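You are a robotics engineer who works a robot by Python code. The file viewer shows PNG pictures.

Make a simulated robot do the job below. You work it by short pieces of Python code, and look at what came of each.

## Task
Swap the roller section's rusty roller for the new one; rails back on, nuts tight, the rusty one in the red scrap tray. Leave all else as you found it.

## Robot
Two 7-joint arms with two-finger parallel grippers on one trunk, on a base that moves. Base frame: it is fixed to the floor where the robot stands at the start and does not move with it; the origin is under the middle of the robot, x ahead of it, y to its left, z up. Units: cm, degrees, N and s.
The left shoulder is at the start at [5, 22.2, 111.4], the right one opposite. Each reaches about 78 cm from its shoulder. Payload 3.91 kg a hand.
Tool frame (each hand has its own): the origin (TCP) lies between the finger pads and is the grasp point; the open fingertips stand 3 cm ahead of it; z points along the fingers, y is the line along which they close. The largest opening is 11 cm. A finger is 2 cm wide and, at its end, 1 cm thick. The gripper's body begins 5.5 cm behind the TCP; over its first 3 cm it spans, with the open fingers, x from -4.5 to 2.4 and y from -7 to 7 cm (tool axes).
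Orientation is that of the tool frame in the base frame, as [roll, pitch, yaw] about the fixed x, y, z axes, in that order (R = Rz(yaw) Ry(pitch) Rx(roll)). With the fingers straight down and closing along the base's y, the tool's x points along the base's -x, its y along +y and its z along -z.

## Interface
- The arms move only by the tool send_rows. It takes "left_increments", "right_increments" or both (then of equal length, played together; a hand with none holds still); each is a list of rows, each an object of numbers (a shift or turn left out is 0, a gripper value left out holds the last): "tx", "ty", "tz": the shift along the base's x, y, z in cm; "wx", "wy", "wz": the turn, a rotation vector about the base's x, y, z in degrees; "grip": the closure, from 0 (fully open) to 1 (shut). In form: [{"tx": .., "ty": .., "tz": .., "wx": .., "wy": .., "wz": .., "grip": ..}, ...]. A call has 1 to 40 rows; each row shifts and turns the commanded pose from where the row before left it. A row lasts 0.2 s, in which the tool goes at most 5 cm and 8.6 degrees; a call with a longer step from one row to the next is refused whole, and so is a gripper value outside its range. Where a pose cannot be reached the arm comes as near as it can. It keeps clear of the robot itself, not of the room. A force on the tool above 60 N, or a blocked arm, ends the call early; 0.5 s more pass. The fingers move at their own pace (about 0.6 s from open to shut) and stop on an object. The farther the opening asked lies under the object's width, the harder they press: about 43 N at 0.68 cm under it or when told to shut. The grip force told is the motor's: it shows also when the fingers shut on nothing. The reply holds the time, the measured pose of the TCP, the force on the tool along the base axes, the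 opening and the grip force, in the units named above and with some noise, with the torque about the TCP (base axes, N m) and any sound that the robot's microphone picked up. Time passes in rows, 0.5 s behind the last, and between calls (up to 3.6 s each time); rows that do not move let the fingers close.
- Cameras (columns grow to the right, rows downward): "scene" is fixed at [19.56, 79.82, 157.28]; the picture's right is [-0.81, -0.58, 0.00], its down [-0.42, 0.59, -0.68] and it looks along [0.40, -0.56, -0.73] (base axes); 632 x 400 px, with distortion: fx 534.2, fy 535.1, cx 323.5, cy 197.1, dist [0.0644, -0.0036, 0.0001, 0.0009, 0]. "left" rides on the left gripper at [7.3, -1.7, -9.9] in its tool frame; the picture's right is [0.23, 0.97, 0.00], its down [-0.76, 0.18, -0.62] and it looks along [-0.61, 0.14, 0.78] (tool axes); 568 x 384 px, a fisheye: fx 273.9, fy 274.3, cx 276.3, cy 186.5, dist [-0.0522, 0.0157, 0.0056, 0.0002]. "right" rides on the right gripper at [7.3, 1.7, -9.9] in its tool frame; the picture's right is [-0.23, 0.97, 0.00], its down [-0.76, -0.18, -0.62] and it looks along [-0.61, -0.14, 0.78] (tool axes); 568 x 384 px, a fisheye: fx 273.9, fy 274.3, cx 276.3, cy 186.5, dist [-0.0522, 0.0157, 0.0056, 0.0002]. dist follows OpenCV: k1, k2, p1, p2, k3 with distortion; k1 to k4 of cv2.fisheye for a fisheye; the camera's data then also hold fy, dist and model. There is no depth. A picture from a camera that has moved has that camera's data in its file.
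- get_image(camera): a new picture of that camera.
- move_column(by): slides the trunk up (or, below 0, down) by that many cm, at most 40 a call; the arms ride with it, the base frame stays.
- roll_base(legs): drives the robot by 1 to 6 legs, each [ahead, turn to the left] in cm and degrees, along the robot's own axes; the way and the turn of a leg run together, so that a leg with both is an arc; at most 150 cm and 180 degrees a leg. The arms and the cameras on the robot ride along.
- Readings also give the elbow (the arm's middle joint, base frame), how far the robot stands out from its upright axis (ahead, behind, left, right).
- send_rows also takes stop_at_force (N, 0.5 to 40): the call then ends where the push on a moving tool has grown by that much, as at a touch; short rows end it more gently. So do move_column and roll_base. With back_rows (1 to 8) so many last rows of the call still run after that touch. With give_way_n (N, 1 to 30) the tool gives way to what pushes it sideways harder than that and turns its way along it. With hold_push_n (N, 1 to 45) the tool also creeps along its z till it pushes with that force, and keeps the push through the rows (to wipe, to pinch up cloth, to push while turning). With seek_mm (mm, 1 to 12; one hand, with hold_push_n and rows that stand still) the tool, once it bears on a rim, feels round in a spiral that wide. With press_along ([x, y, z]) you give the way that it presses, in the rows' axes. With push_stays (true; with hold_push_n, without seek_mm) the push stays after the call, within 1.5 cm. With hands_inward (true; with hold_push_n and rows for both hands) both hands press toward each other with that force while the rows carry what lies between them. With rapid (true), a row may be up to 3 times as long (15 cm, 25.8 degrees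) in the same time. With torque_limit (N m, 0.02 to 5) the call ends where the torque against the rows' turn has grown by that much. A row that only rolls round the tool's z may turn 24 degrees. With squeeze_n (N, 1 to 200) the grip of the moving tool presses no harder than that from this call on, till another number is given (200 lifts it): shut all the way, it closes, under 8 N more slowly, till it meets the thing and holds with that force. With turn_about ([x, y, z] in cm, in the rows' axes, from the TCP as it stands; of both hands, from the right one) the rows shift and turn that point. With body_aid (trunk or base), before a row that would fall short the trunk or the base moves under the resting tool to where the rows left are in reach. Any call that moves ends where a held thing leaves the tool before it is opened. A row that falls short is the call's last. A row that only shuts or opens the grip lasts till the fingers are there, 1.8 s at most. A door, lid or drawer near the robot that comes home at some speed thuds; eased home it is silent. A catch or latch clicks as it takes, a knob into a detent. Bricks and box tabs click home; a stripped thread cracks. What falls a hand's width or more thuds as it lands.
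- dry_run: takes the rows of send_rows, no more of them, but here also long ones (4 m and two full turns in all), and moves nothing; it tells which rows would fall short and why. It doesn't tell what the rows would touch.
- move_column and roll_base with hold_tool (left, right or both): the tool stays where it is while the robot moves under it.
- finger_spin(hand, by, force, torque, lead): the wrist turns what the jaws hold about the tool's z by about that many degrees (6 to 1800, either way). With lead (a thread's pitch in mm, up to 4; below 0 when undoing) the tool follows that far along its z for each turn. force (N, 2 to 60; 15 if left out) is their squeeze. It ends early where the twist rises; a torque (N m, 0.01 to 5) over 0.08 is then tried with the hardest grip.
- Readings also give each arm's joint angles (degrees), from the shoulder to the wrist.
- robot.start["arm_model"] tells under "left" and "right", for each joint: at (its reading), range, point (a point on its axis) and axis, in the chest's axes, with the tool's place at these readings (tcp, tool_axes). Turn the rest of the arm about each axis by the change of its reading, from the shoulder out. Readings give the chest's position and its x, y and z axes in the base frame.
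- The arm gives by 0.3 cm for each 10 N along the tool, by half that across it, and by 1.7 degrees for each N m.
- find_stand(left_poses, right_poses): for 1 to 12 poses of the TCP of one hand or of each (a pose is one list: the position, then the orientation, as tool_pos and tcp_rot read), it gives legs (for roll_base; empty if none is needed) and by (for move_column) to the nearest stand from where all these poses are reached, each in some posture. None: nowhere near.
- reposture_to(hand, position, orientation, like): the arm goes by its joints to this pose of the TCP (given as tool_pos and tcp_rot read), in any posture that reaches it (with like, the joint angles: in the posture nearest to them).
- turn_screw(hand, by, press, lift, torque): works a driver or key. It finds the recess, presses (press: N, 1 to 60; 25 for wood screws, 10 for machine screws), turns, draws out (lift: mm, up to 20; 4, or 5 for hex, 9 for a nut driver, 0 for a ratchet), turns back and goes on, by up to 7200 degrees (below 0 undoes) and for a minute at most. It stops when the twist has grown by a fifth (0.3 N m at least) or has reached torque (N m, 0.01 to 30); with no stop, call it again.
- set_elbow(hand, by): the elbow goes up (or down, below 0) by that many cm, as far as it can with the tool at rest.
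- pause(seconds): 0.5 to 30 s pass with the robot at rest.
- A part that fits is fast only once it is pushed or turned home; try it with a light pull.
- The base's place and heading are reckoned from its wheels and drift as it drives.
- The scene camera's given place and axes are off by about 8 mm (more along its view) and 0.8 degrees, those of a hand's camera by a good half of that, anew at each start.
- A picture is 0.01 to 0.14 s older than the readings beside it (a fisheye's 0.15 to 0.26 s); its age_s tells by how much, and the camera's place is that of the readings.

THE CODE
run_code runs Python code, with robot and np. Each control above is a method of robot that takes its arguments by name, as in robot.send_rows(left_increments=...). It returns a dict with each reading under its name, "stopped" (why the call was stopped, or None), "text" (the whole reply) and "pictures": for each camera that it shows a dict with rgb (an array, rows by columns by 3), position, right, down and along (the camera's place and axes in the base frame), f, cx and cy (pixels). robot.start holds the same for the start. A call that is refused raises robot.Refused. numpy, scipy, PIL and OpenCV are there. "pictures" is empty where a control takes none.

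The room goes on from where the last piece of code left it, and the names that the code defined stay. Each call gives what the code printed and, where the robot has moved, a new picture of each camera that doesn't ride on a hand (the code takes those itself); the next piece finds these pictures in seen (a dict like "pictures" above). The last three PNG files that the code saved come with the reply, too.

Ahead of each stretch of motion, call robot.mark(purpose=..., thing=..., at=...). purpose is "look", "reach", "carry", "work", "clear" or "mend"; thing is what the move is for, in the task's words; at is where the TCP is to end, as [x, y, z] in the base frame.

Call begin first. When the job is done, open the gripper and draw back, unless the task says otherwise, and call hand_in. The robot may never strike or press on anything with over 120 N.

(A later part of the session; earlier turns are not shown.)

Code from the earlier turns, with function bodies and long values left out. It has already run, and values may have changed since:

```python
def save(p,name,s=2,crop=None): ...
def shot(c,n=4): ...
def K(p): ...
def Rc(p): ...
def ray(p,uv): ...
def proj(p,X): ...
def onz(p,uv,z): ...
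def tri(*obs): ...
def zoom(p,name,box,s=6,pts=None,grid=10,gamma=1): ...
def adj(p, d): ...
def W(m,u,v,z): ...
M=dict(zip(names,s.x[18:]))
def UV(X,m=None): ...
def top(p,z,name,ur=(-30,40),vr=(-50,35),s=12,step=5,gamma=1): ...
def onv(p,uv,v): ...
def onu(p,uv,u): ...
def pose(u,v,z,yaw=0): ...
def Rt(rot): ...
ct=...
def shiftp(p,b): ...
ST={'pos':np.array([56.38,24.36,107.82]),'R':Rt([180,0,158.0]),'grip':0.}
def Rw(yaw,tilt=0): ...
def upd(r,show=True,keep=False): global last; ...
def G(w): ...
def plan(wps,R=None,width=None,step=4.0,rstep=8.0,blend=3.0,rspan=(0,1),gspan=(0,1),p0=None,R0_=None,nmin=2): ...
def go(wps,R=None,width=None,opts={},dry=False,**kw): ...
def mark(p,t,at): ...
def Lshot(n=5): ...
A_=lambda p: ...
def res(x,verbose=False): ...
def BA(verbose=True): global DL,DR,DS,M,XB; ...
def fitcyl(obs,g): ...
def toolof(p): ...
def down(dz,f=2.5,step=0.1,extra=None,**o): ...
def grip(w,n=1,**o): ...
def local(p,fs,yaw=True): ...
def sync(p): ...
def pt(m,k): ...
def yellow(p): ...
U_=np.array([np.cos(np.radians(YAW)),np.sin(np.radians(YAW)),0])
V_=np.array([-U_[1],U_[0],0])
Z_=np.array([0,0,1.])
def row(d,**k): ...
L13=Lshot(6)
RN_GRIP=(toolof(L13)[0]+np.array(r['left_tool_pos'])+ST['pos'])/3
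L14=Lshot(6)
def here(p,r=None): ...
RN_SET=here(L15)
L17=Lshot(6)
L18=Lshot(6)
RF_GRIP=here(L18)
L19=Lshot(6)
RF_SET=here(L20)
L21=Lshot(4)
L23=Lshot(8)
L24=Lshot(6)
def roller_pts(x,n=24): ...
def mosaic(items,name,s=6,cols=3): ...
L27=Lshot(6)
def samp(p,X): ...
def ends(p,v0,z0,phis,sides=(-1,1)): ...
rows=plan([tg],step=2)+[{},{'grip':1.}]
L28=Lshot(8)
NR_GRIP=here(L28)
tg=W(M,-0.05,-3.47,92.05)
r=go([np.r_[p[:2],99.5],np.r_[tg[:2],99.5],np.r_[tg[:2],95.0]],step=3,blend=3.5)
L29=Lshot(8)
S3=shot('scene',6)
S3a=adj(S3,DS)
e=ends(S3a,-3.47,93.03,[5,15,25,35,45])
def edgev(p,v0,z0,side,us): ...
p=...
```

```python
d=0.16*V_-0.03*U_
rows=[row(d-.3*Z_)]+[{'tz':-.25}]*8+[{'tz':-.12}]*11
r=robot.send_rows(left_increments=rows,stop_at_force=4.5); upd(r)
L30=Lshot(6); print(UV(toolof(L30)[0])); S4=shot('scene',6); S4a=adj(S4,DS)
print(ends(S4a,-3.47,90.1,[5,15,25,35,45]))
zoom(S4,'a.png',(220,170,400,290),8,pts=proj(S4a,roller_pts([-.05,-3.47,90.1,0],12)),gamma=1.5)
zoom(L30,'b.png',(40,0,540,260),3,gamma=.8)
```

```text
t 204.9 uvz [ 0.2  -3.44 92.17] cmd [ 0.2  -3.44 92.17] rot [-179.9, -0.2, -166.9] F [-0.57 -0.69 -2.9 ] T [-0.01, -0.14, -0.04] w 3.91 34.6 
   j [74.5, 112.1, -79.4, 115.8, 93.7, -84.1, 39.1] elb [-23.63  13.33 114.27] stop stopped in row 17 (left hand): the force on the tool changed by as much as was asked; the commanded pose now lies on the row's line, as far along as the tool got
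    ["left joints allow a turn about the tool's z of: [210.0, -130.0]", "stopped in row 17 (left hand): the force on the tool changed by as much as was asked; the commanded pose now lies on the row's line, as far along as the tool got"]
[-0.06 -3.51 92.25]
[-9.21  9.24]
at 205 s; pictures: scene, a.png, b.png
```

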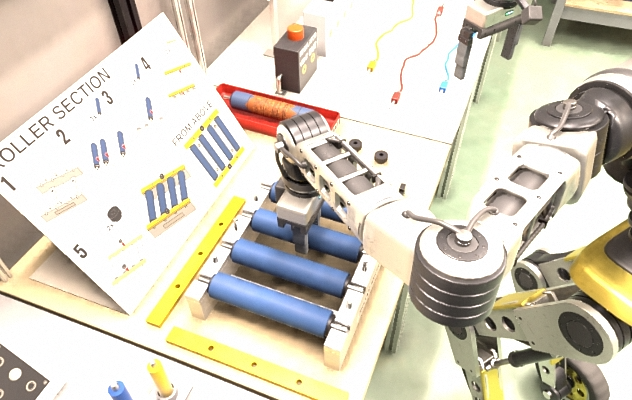

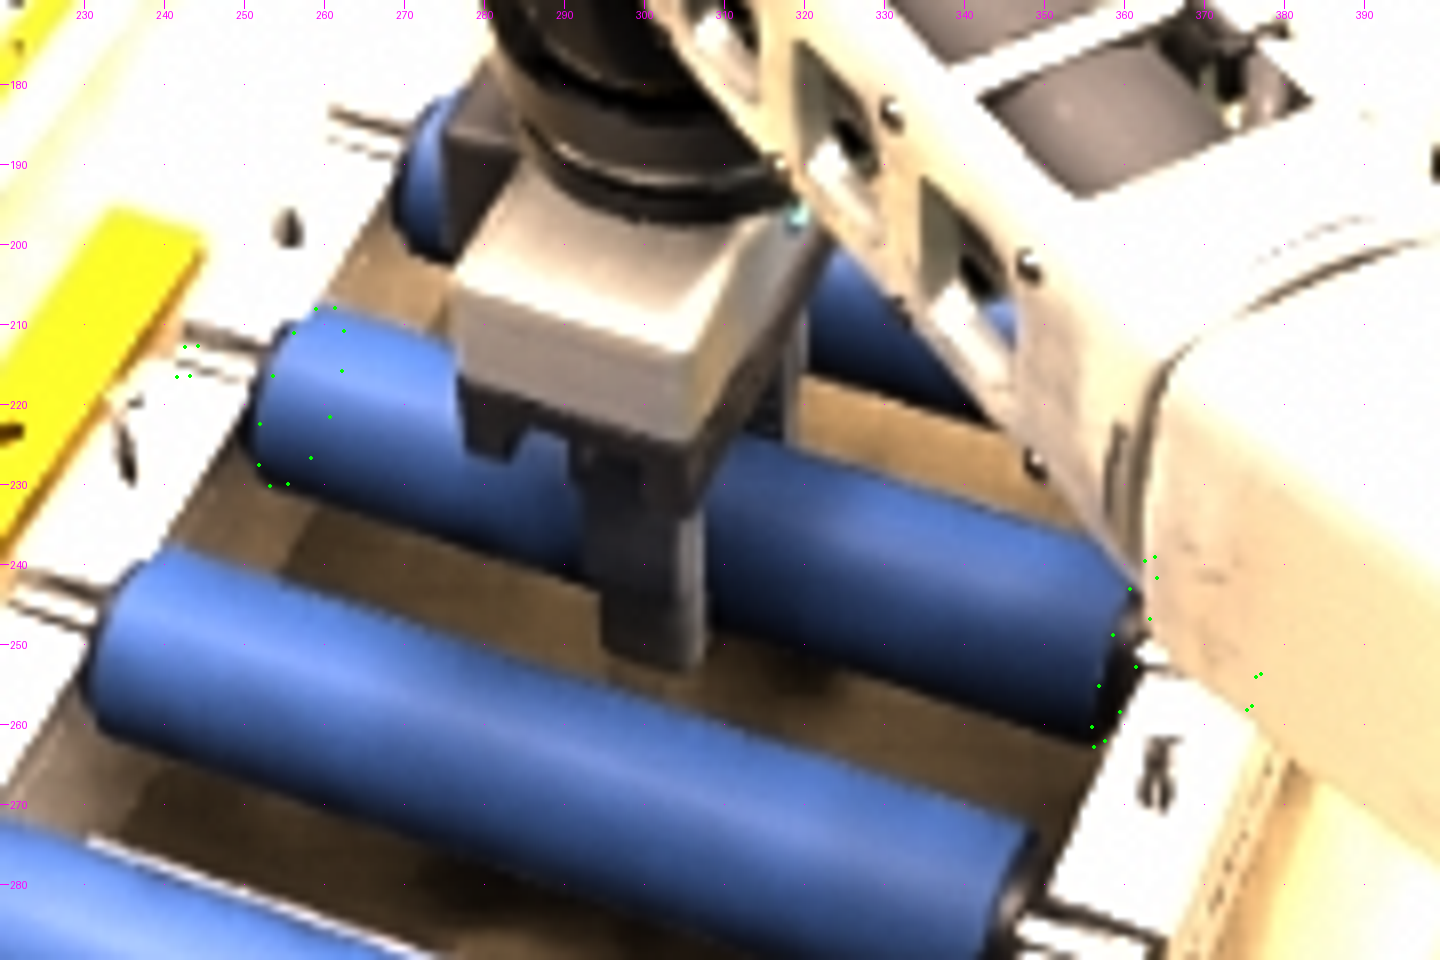

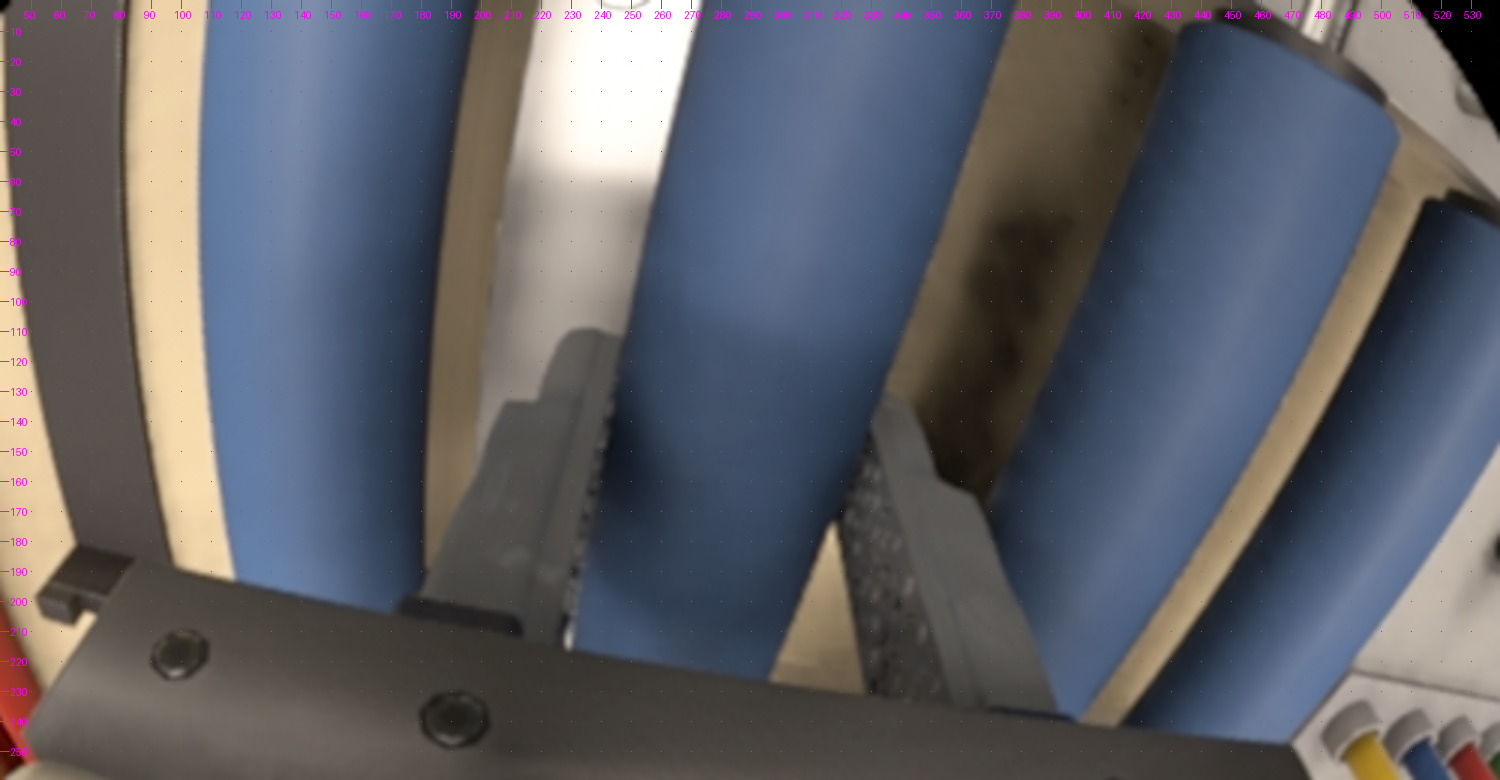

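```python
ST['pos']=here(L30); ST['R']=Rw(0)
mark('clear','new roller',ST['pos']+[0,0,7])
grip(5.7)
mark('reach','far rail',RF_SET)
r=go([ST['pos']+[0,0,8.5],np.r_[RF_SET[:2],100.5],RF_SET+[0,0,.6]],Rw(89.8),3.8,rspan=(.18,.7),gspan=(.3,1))
L31=Lshot(6); print(UV(toolof(L31)[0]),UV(RF_SET))
zoom(L31,'a.png',(180,0,568,240),4,pts=[(283,143.5),(323,3.8)],gamma=.7)
zoom(L21,'b.png',(180,0,568,240),4,pts=[(283,143.5),(323,3.8)],gamma=.7)
```

```text
t 205.6 uvz [-0.11 -3.33 92.2 ] cmd [ 0.07 -3.47 92.21] rot [-179.8, 0.1, -167.0] F [-0.29  0.07  0.2 ] T [0.0, 0.0, -0.01] w 5.69 0.1 
   j [74.5, 112.3, -79.4, 116.0, 93.7, -84.0, 39.0] elb [-23.76  13.07 114.27] stop None
    ["left joints allow a turn about the tool's z of: [210.0, -130.0]"]
t 210.8 uvz [16.74  3.61 88.73] cmd [16.77  3.54 88.69] rot [179.8, 0.2, -76.9] F [0.34 1.46 0.  ] T [-0.01, -0.01, 0.01] w 3.81 0.2 
   j [57.7, 84.6, -60.4, 59.9, 88.7, -86.4, 99.8] elb [-11.84   6.57 109.76] stop None
    ["left joints allow a turn about the tool's z of: [270.0, -70.0]"]
[16.64  3.57 88.69] [16.77  3.54 88.09]
at 211 s; pictures: scene, a.png, b.png
```

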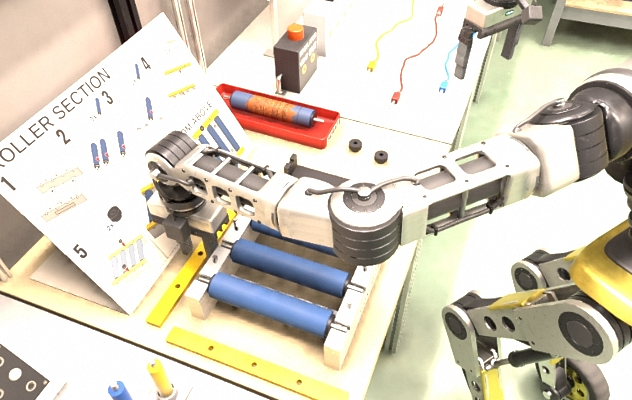

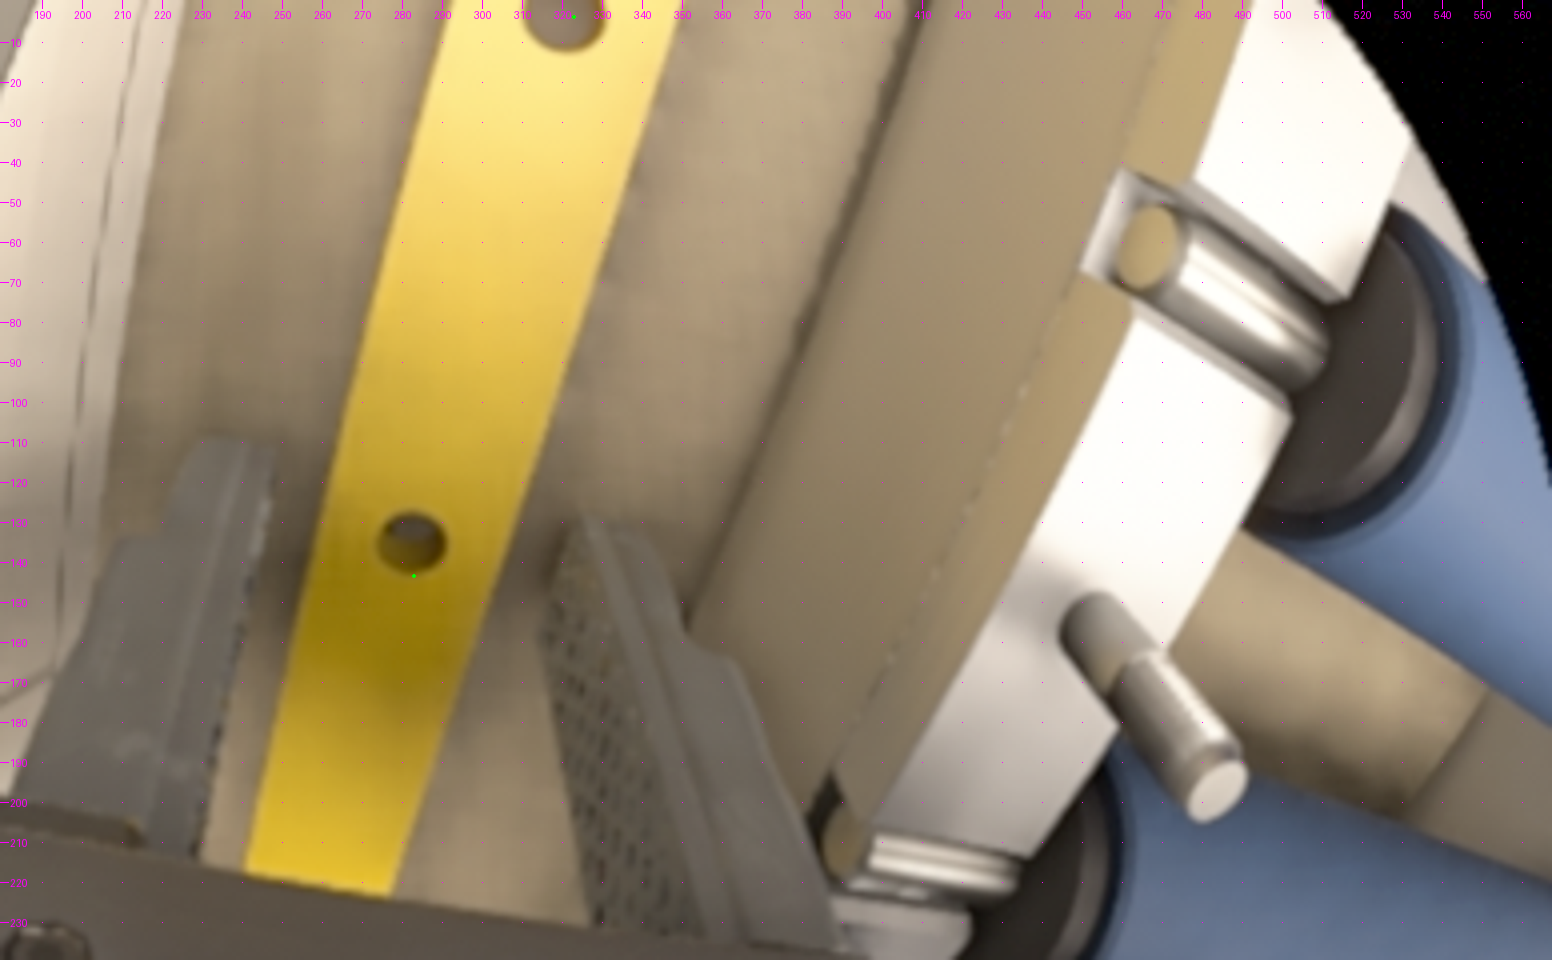

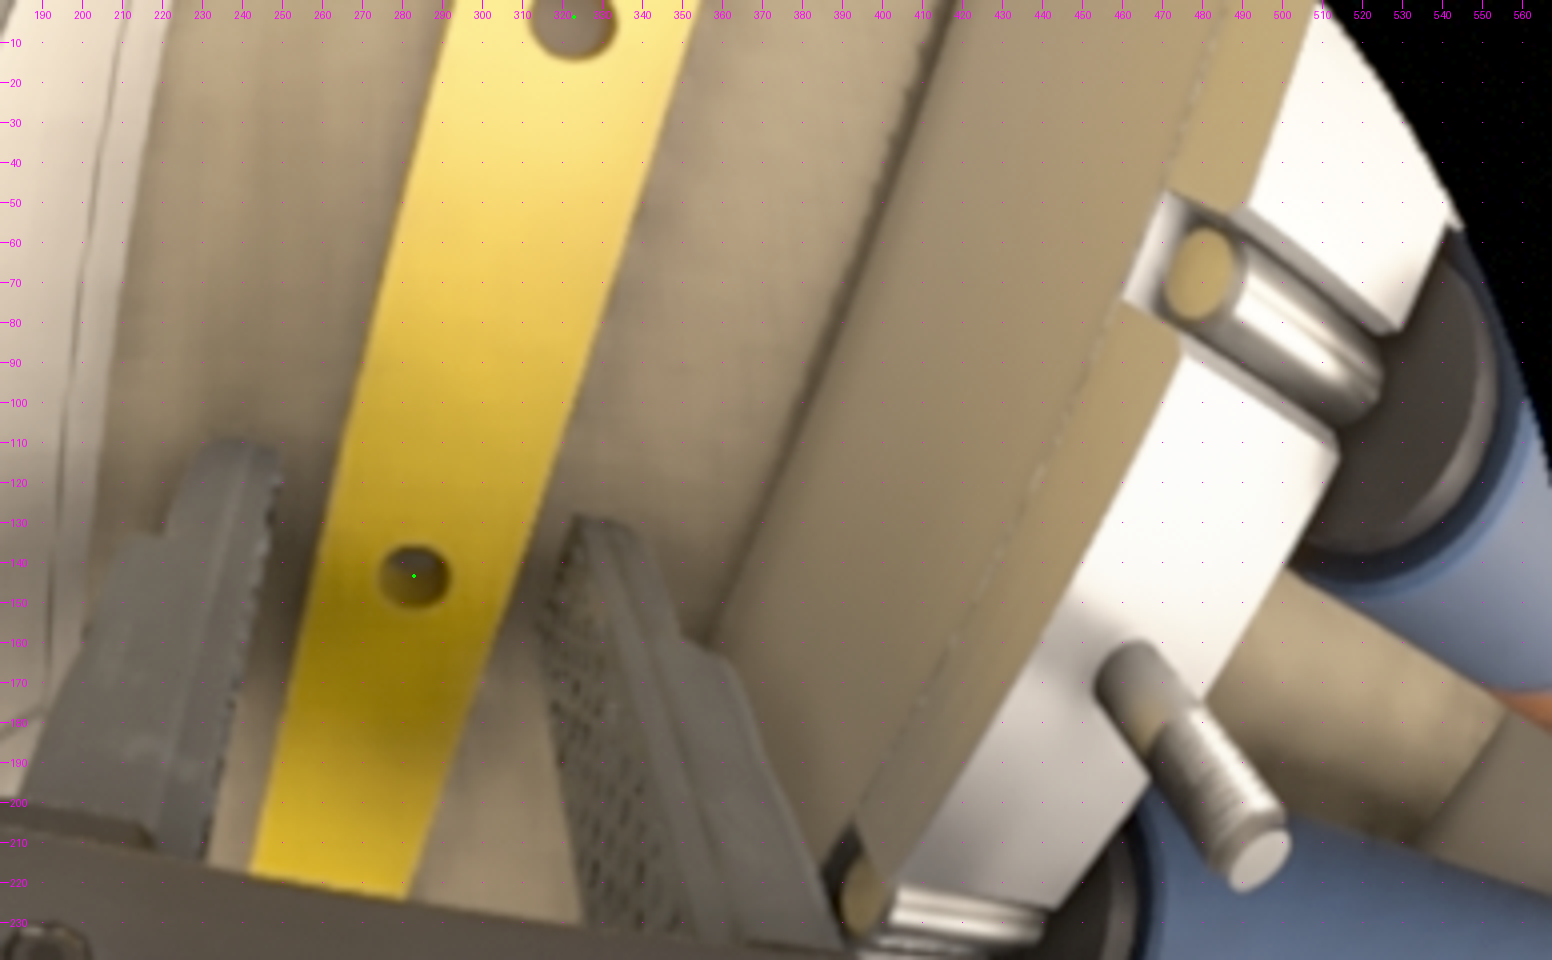

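```python
CT=adj(ct,DL)
def intool(uv,z): return onz(CT,uv,z)
a=[intool((283,143.5),2.37),intool((323,4.2),2.37)]; b=[intool((282.5,135.3),2.97),intool((321,2.7),2.97)]; print(a,b)
dt=(b[0]+b[1]-a[0]-a[1])/2; d=ST['R']@dt; print(dt,d)
r=robot.send_rows(left_increments=[row(d*.6),row(d*.4),{},{'grip':1.}],squeeze_n=25); ST['pos']=ST['pos']+d; upd(r,keep=True)
L32=Lshot(4); assert 2.2<r['left_grip_width']<2.6
mark('carry','far rail',RF_GRIP)
ST['pos']=(here(L32)+ST['pos'])/2; p=ST['pos']
r=go([np.r_[p[:2],99],np.r_[RF_GRIP[:2],99],RF_GRIP+[0,0,3.3]],Rw(89.8),step=2.5,blend=2)
L33=Lshot(8); print(UV(toolof(L33)[0]))
zoom(L33,'a.png',(180,0,568,240),4,pts=[(283,143.5),(323,3.8)],gamma=.8)
zoom(L19,'b.png',(180,0,568,240),4,pts=[(283,143.5),(323,3.8)],gamma=.8)
```

```text
[array([-0.09,  0.02,  2.37]), array([7.02, 0.02, 2.37])] [array([ 0.06, -0.03,  2.97]), array([7.1 , 0.  , 2.97])]
[ 0.11 -0.03  0.6 ] [ 0.06 -0.1  -0.6 ]
t 212.5 uvz [16.75  3.48 88.2 ] cmd [16.81  3.43 88.09] rot [179.9, 0.2, -76.9] F [ 0.13 -0.34  0.2 ] T [0.0, 0.02, 0.01] w 2.38 26.9 
   j [56.9, 84.4, -60.7, 59.9, 89.1, -85.4, 99.9] elb [-11.82   6.32 109.52] stop None
    ["left joints allow a turn about the tool's z of: [270.0, -70.0]"]
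t 214.9 uvz [11.02  0.1  97.16] cmd [11.07  0.   97.32] rot [179.8, 0.2, -76.9] F [-0.17  0.14 -1.7 ] T [-0.01, -0.02, 0.04] w 2.38 27.1 
   j [62.5, 96.1, -56.4, 83.7, 92.0, -96.6, 113.8] elb [-16.15   9.76 112.53] stop None
    ["left joints allow a turn about the tool's z of: [280.0, -50.0]"]
[10.98 -0.14 97.3 ]
at 215 s; pictures: scene, a.png, b.png
```

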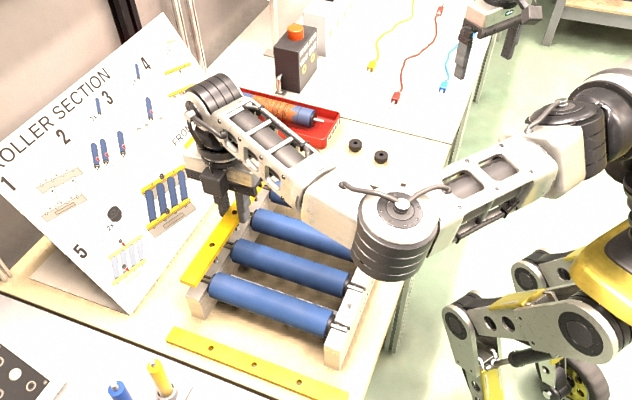

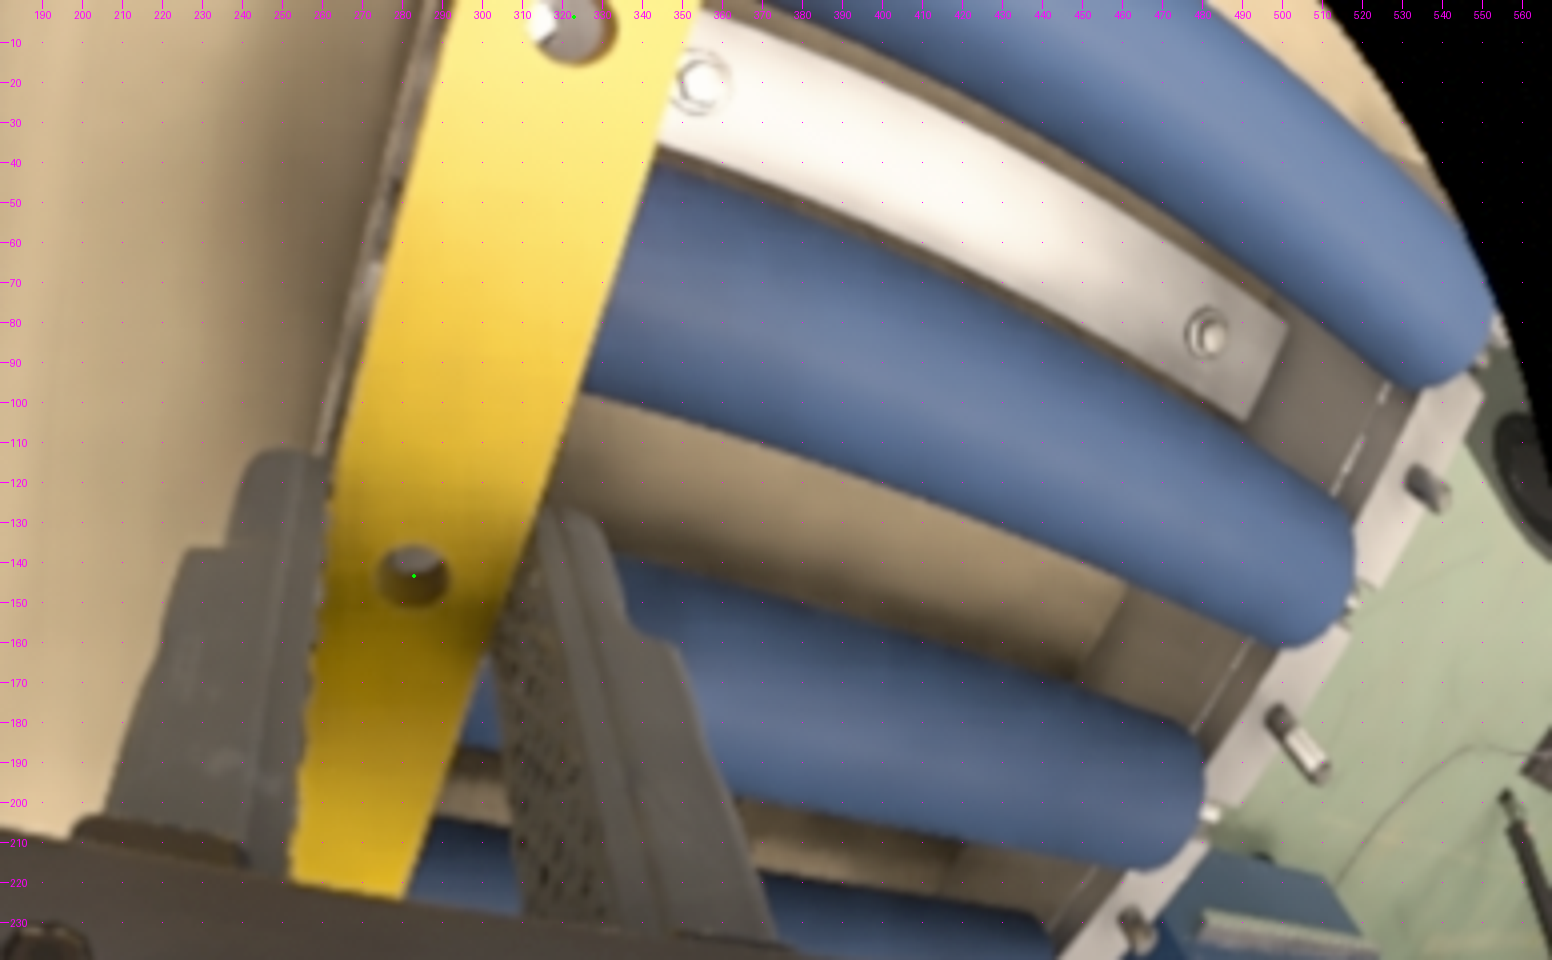

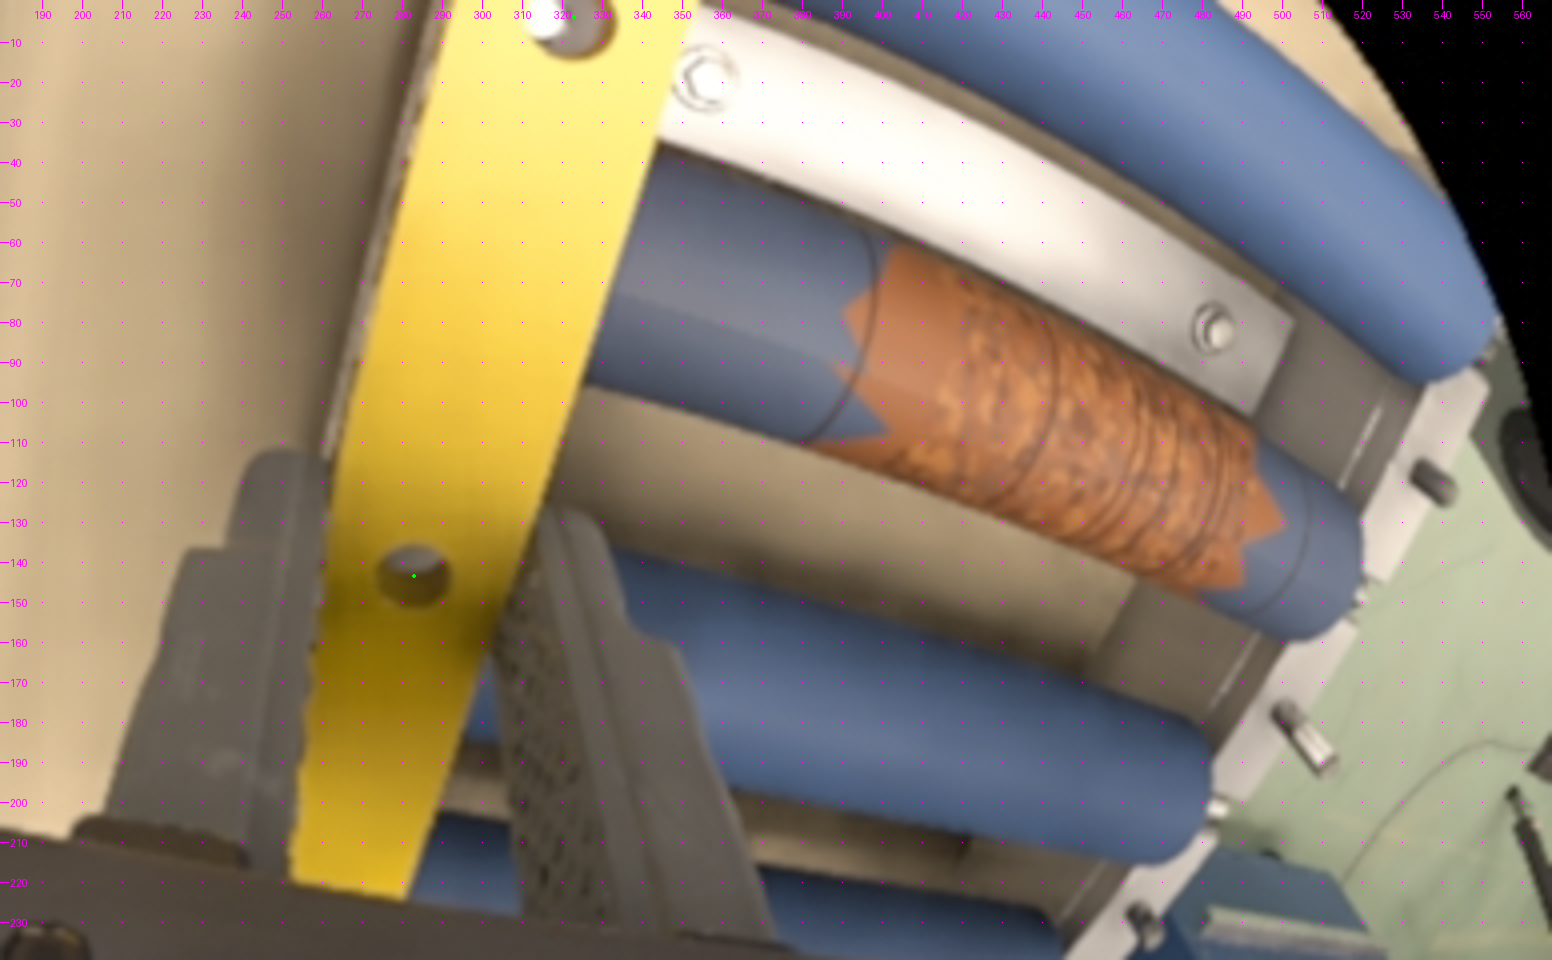

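```python
mosaic([(L33,(300,0,345,25),None),(L19,(300,0,345,25),None),(L17,(295,0,340,25),None),(L18,(300,0,345,25),None),(L14,(300,0,345,25),None),(L13,(300,0,345,25),None)],'a.png',s=12)
for n,p,uv in(('L33',L33,(312.5,4.3)),('L19',L19,(314.8,4))):
    t,R=toolof(p); pin=onz(A_(p),uv,92.0); hole=t+R@intool((323,5.3) if p is L33 else (323,4),2.37); print(n,UV(pin),UV(hole),UV(pin)-UV(hole))
```

```text
L33 [11.06 -7.14 92.  ] [10.96 -7.12 94.93] [ 0.1  -0.02 -2.93]
L19 [11.07 -7.01 92.  ] [11.11 -7.   95.02] [-0.04 -0.01 -3.02]
at 215 s; pictures: a.png
```

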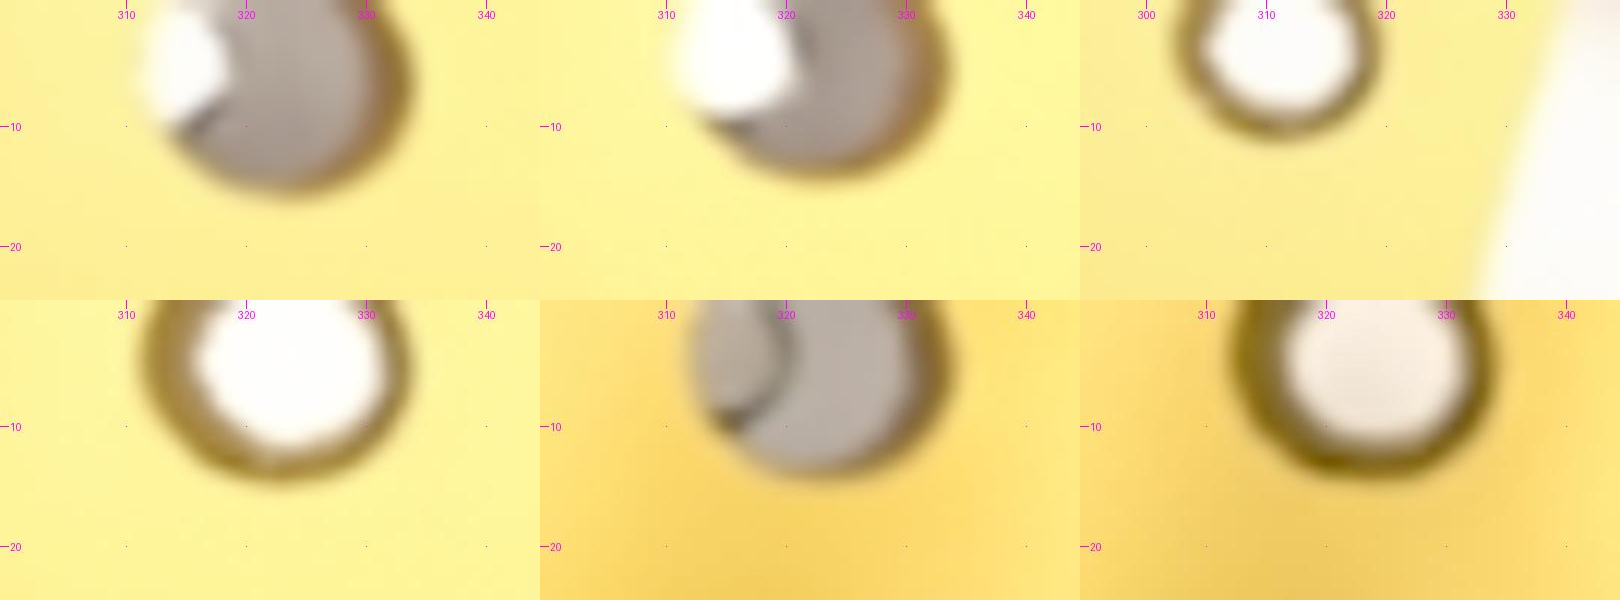

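```python
rows=[row(0.1*U_-.2*Z_)]+[{'tz':-.2}]*13+[{'tz':-.1}]*10
r=robot.send_rows(left_increments=rows,stop_at_force=5); upd(r)
L34=Lshot(6); print(UV(toolof(L34)[0]))
zoom(L34,'a.png',(180,0,568,240),4,pts=[(283,143.5),(323,3.8)],gamma=.8)
zoom(shot('scene'),'b.png',(160,150,320,340),5,gamma=1.5)
```

```text
t 219.7 uvz [11.18  0.08 94.14] cmd [11.18  0.08 94.14] rot [179.9, 0.2, -76.9] F [-1.09  0.15  0.3 ] T [-0.05, -0.02, 0.02] w 2.38 27.1 
   j [59.8, 96.5, -60.0, 84.1, 93.2, -90.3, 113.7] elb [-16.15   9.76 112.53] stop stopped in row 21 (left hand): the force on the tool changed by as much as was asked; the commanded pose now lies on the row's line, as far along as the tool got
    ["left joints allow a turn about the tool's z of: [280.0, -50.0]", "stopped in row 21 (left hand): the force on the tool changed by as much as was asked; the commanded pose now lies on the row's line, as far along as the tool got"]
[11.02  0.09 94.1 ]
at 220 s; pictures: scene, a.png, b.png
```

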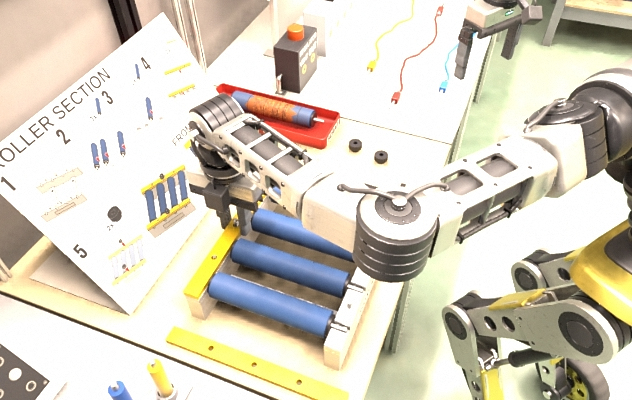

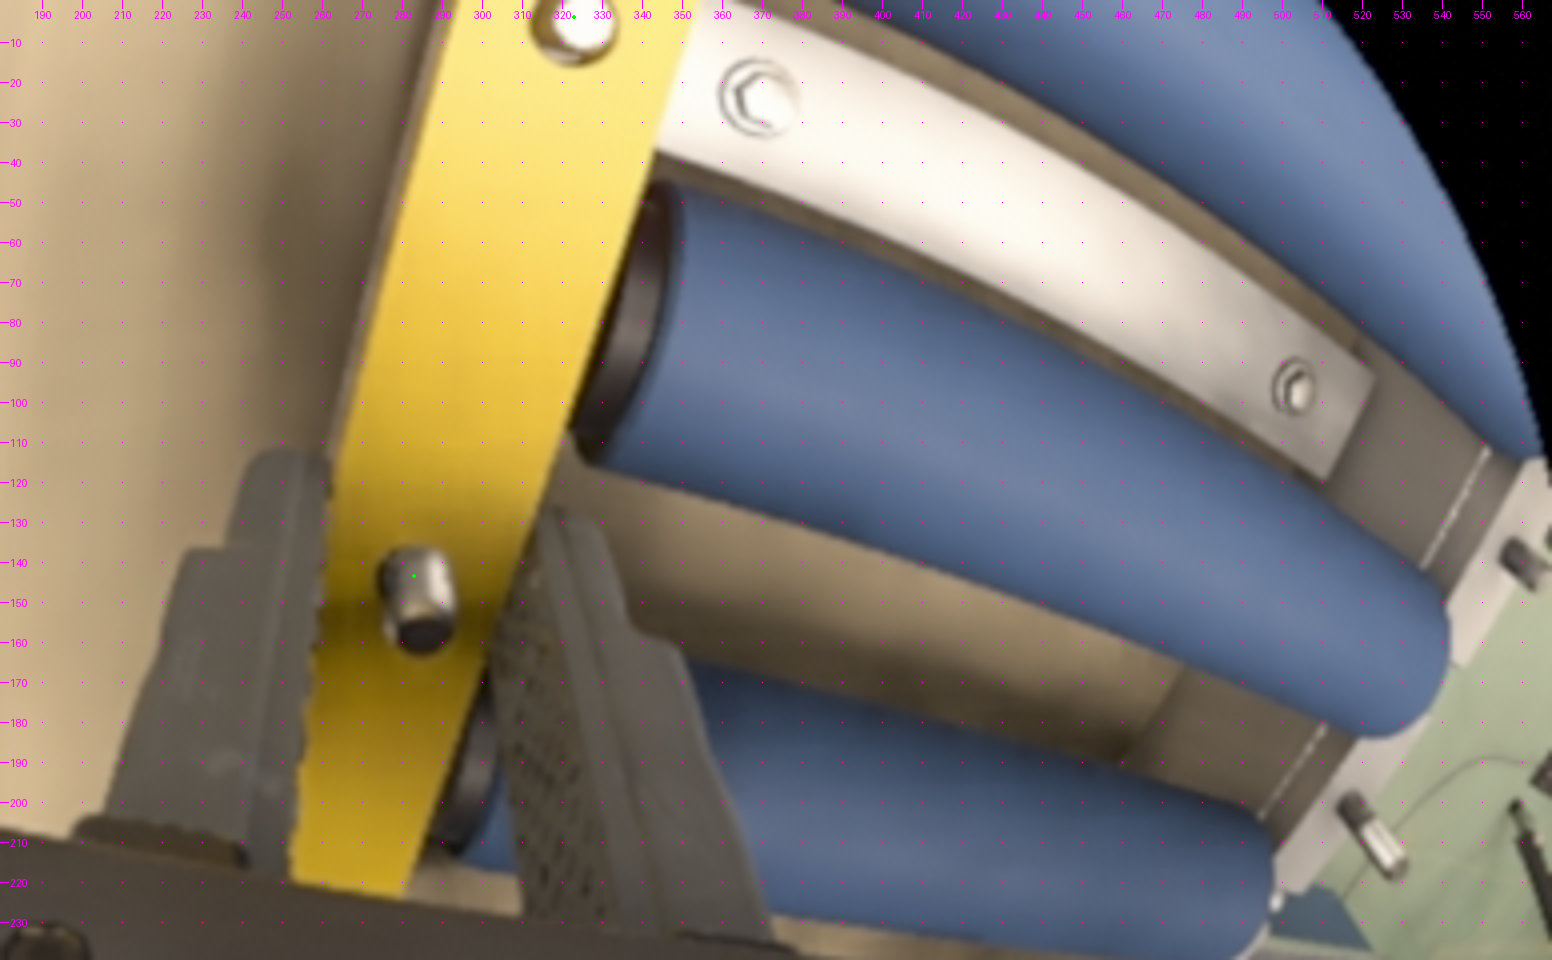

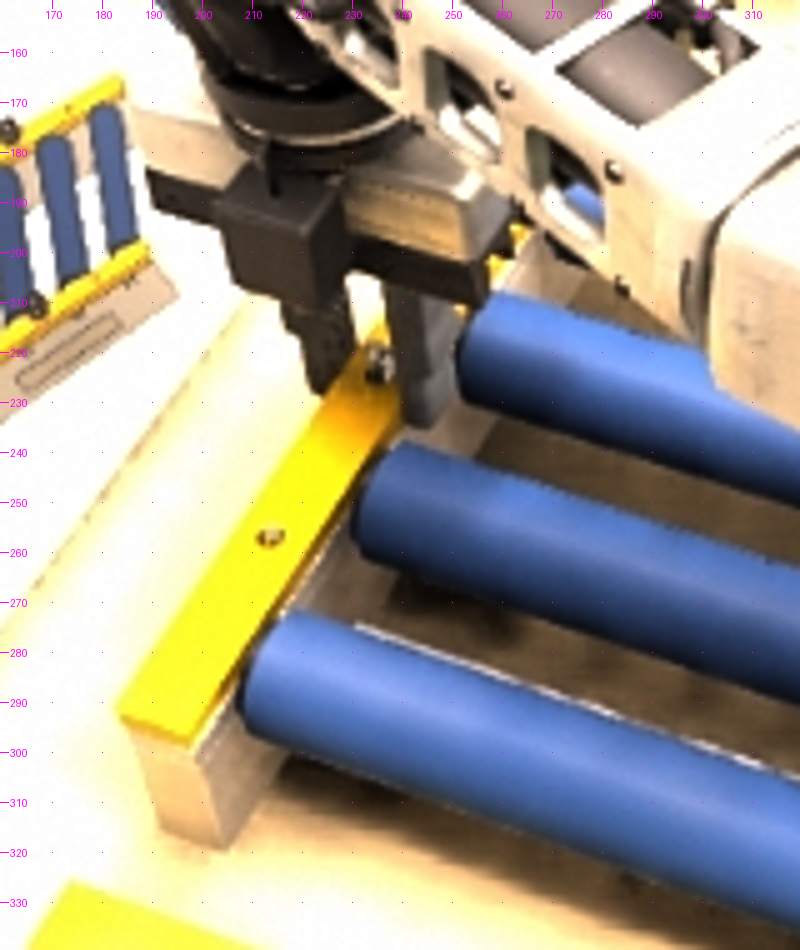

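```python
ST['pos']=here(L34); ST['R']=Rw(90)
mark('clear','far rail',ST['pos']+[0,0,6])
grip(3.7); L35=Lshot(4)
mark('reach','near rail',RN_SET)
r=go([ST['pos']+[0,0,6.5],np.r_[RN_SET[:2],101],RN_SET+[0,0,.6]],Rw(0),rspan=(.12,.68))
L36=Lshot(6); print(UV(toolof(L36)[0]),UV(RN_SET))
zoom(L36,'a.png',(180,0,420,240),5,pts=[(283,142.9),(323.3,3.8)],gamma=.7)
zoom(L35,'b.png',(180,0,420,240),3,gamma=.8)
```

```text
t 220.2 uvz [11.17  0.08 94.14] cmd [11.1   0.08 94.12] rot [179.9, 0.2, -76.9] F [0.55 0.59 0.2 ] T [0.01, 0.01, 0.0] w 3.67 0.1 
   j [59.8, 96.5, -60.0, 84.1, 93.2, -90.3, 113.7] elb [-16.15   9.76 112.53] stop None
    ["left joints allow a turn about the tool's z of: [280.0, -50.0]"]
t 225.1 uvz [-0.59 18.   88.53] cmd [-0.58 18.01 88.7 ] rot [-179.8, 0.1, -167.2] F [0.21 0.46 0.5 ] T [-0.03, 0.03, 0.01] w 3.67 0.0 
   j [76.5, 122.0, -93.6, 84.4, 99.0, -75.7, -4.1] elb [-28.25  14.08 114.41] stop None
    ["left joints allow a turn about the tool's z of: [160.0, -180.0]"]
[-0.64 17.89 88.66] [-0.58 18.01 88.1 ]
at 225 s; pictures: scene, a.png, b.png
```

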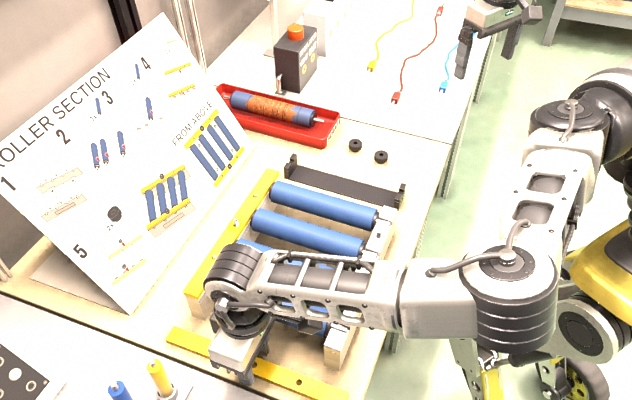

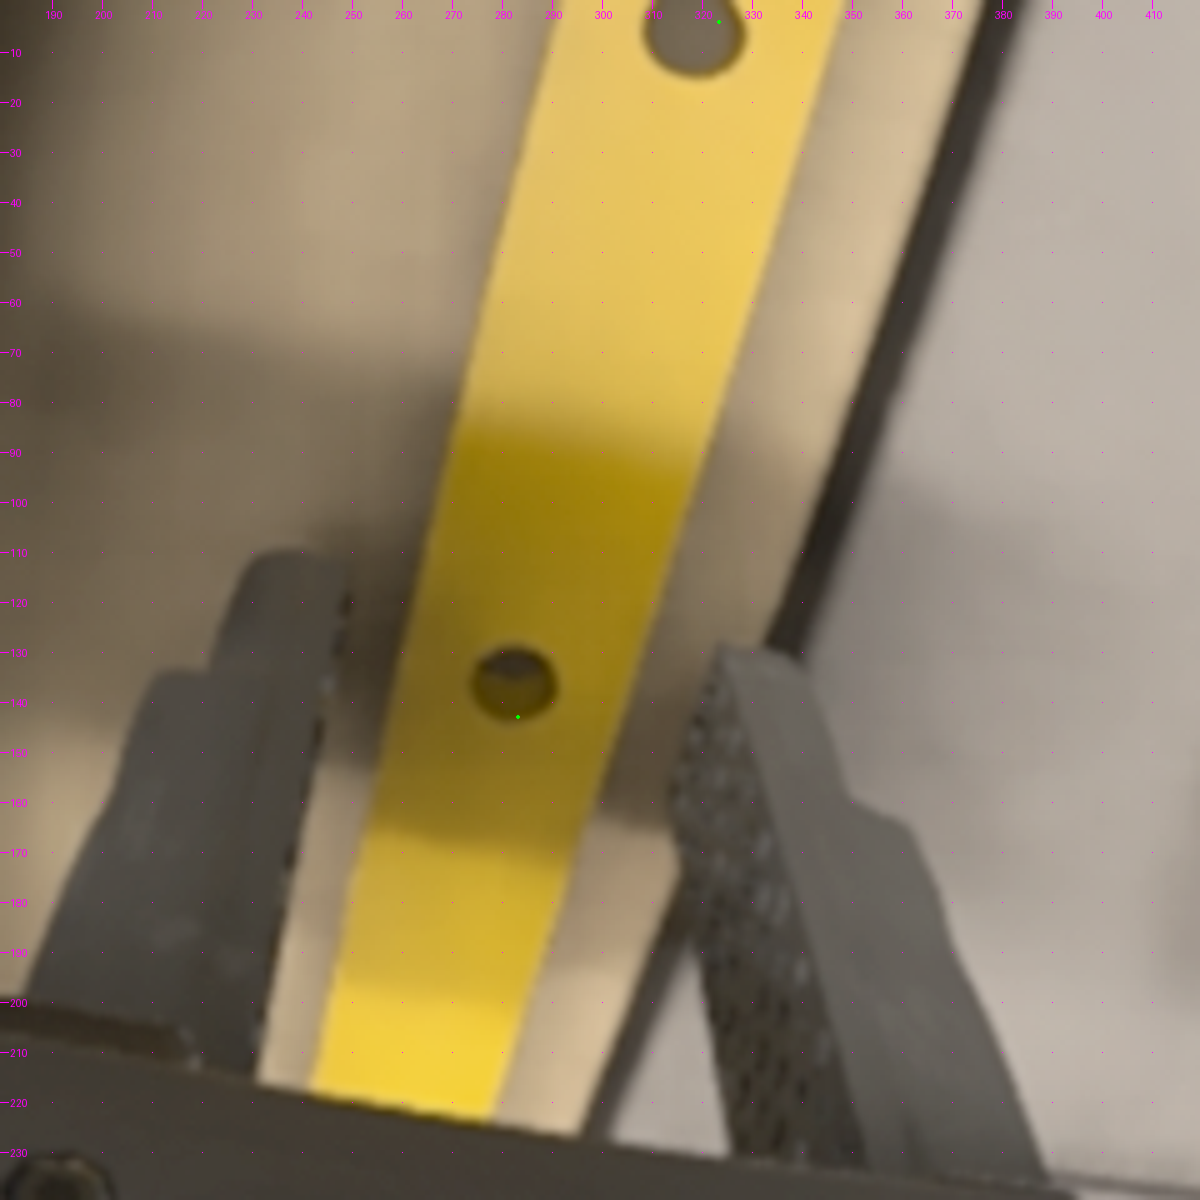

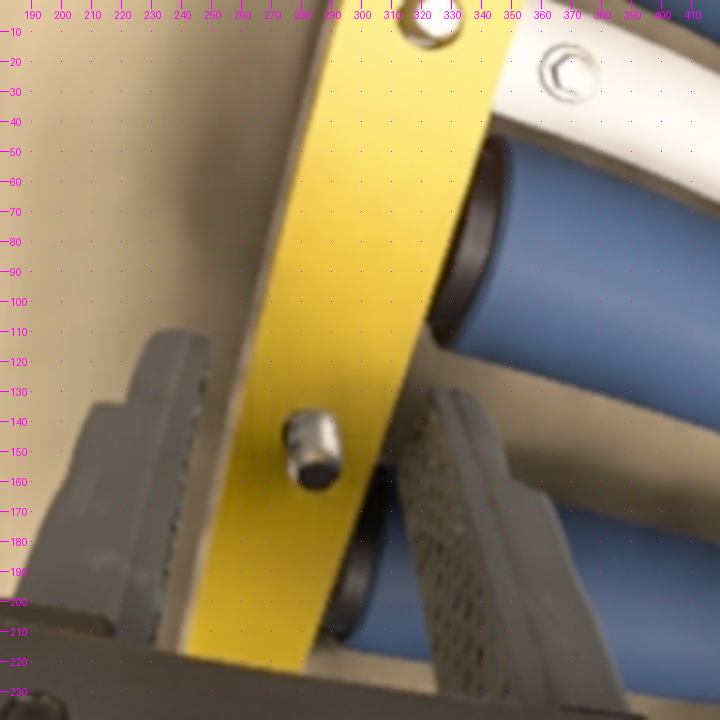

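```python
a=[intool((283,142.9),2.37),intool((323.3,3.8),2.37)]; b=[intool((282.3,136.2),2.97),intool((318.4,5.3),2.97)]; print(a,b)
dt=(b[0]+b[1]-a[0]-a[1])/2; dt[2]=.56; d=ST['R']@dt; print(dt,d)
r=robot.send_rows(left_increments=[row(d*.6,wz=.15),row(d*.4,wz=.1),{},{'grip':1.}],squeeze_n=25); ST['pos']=ST['pos']+d; upd(r,keep=True)
L37=Lshot(4); assert 2.2<r['left_grip_width']<2.6
mark('carry','near rail',RN_GRIP)
ST['pos']=(here(L37)+ST['pos'])/2; p=ST['pos']
r=go([np.r_[p[:2],100],np.r_[RN_GRIP[:2],99.5],RN_GRIP+[0,0,3.3]],Rw(89.85),rspan=(.33,.96))
L38=Lshot(8); print(UV(toolof(L38)[0]))
zoom(L38,'a.png',(60,0,448,240),4,pts=[(283,142.9),(323.3,3.8)],gamma=.8)
zoom(L14,'b.png',(60,0,448,240),4,pts=[(283,142.9),(323.3,3.8)],gamma=.8)
mosaic([(L38,(300,0,345,25),None),(L14,(300,0,345,25),None)],'c.png',s=12,cols=2)
```

```text
[array([-0.05,  0.01,  2.37]), array([7.05, 0.02, 2.37])] [array([ 0.  , -0.03,  2.97]), array([ 6.94, -0.08,  2.97])]
[-0.03 -0.07  0.56] [ 0.04 -0.06 -0.56]
t 226.5 uvz [-0.68 17.91 88.13] cmd [-0.56 17.94 88.14] rot [-179.8, 0.1, -166.6] F [0.48 0.3  0.1 ] T [-0.03, 0.05, 0.0] w 2.33 20.7 
   j [76.6, 121.6, -94.5, 84.4, 99.0, -74.7, -3.3] elb [-28.39  14.26 114.12] stop None
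    ["left joints allow a turn about the tool's z of: [170.0, -180.0]"]
t 231.0 uvz [-10.95  -0.04  97.29] cmd [-10.93   0.05  97.35] rot [-179.7, -0.1, -76.8] F [-0.89 -0.31 -0.6 ] T [-0.01, 0.04, -0.02] w 2.41 25.6 
   j [66.6, 139.9, -70.2, 133.8, 105.7, -80.5, 120.9] elb [-36.61  12.68 120.31] stop None
    ["left joints allow a turn about the tool's z of: [290.0, -50.0]"]
[-10.99  -0.13  97.33]
at 231 s; pictures: scene, a.png, b.png, c.png
```

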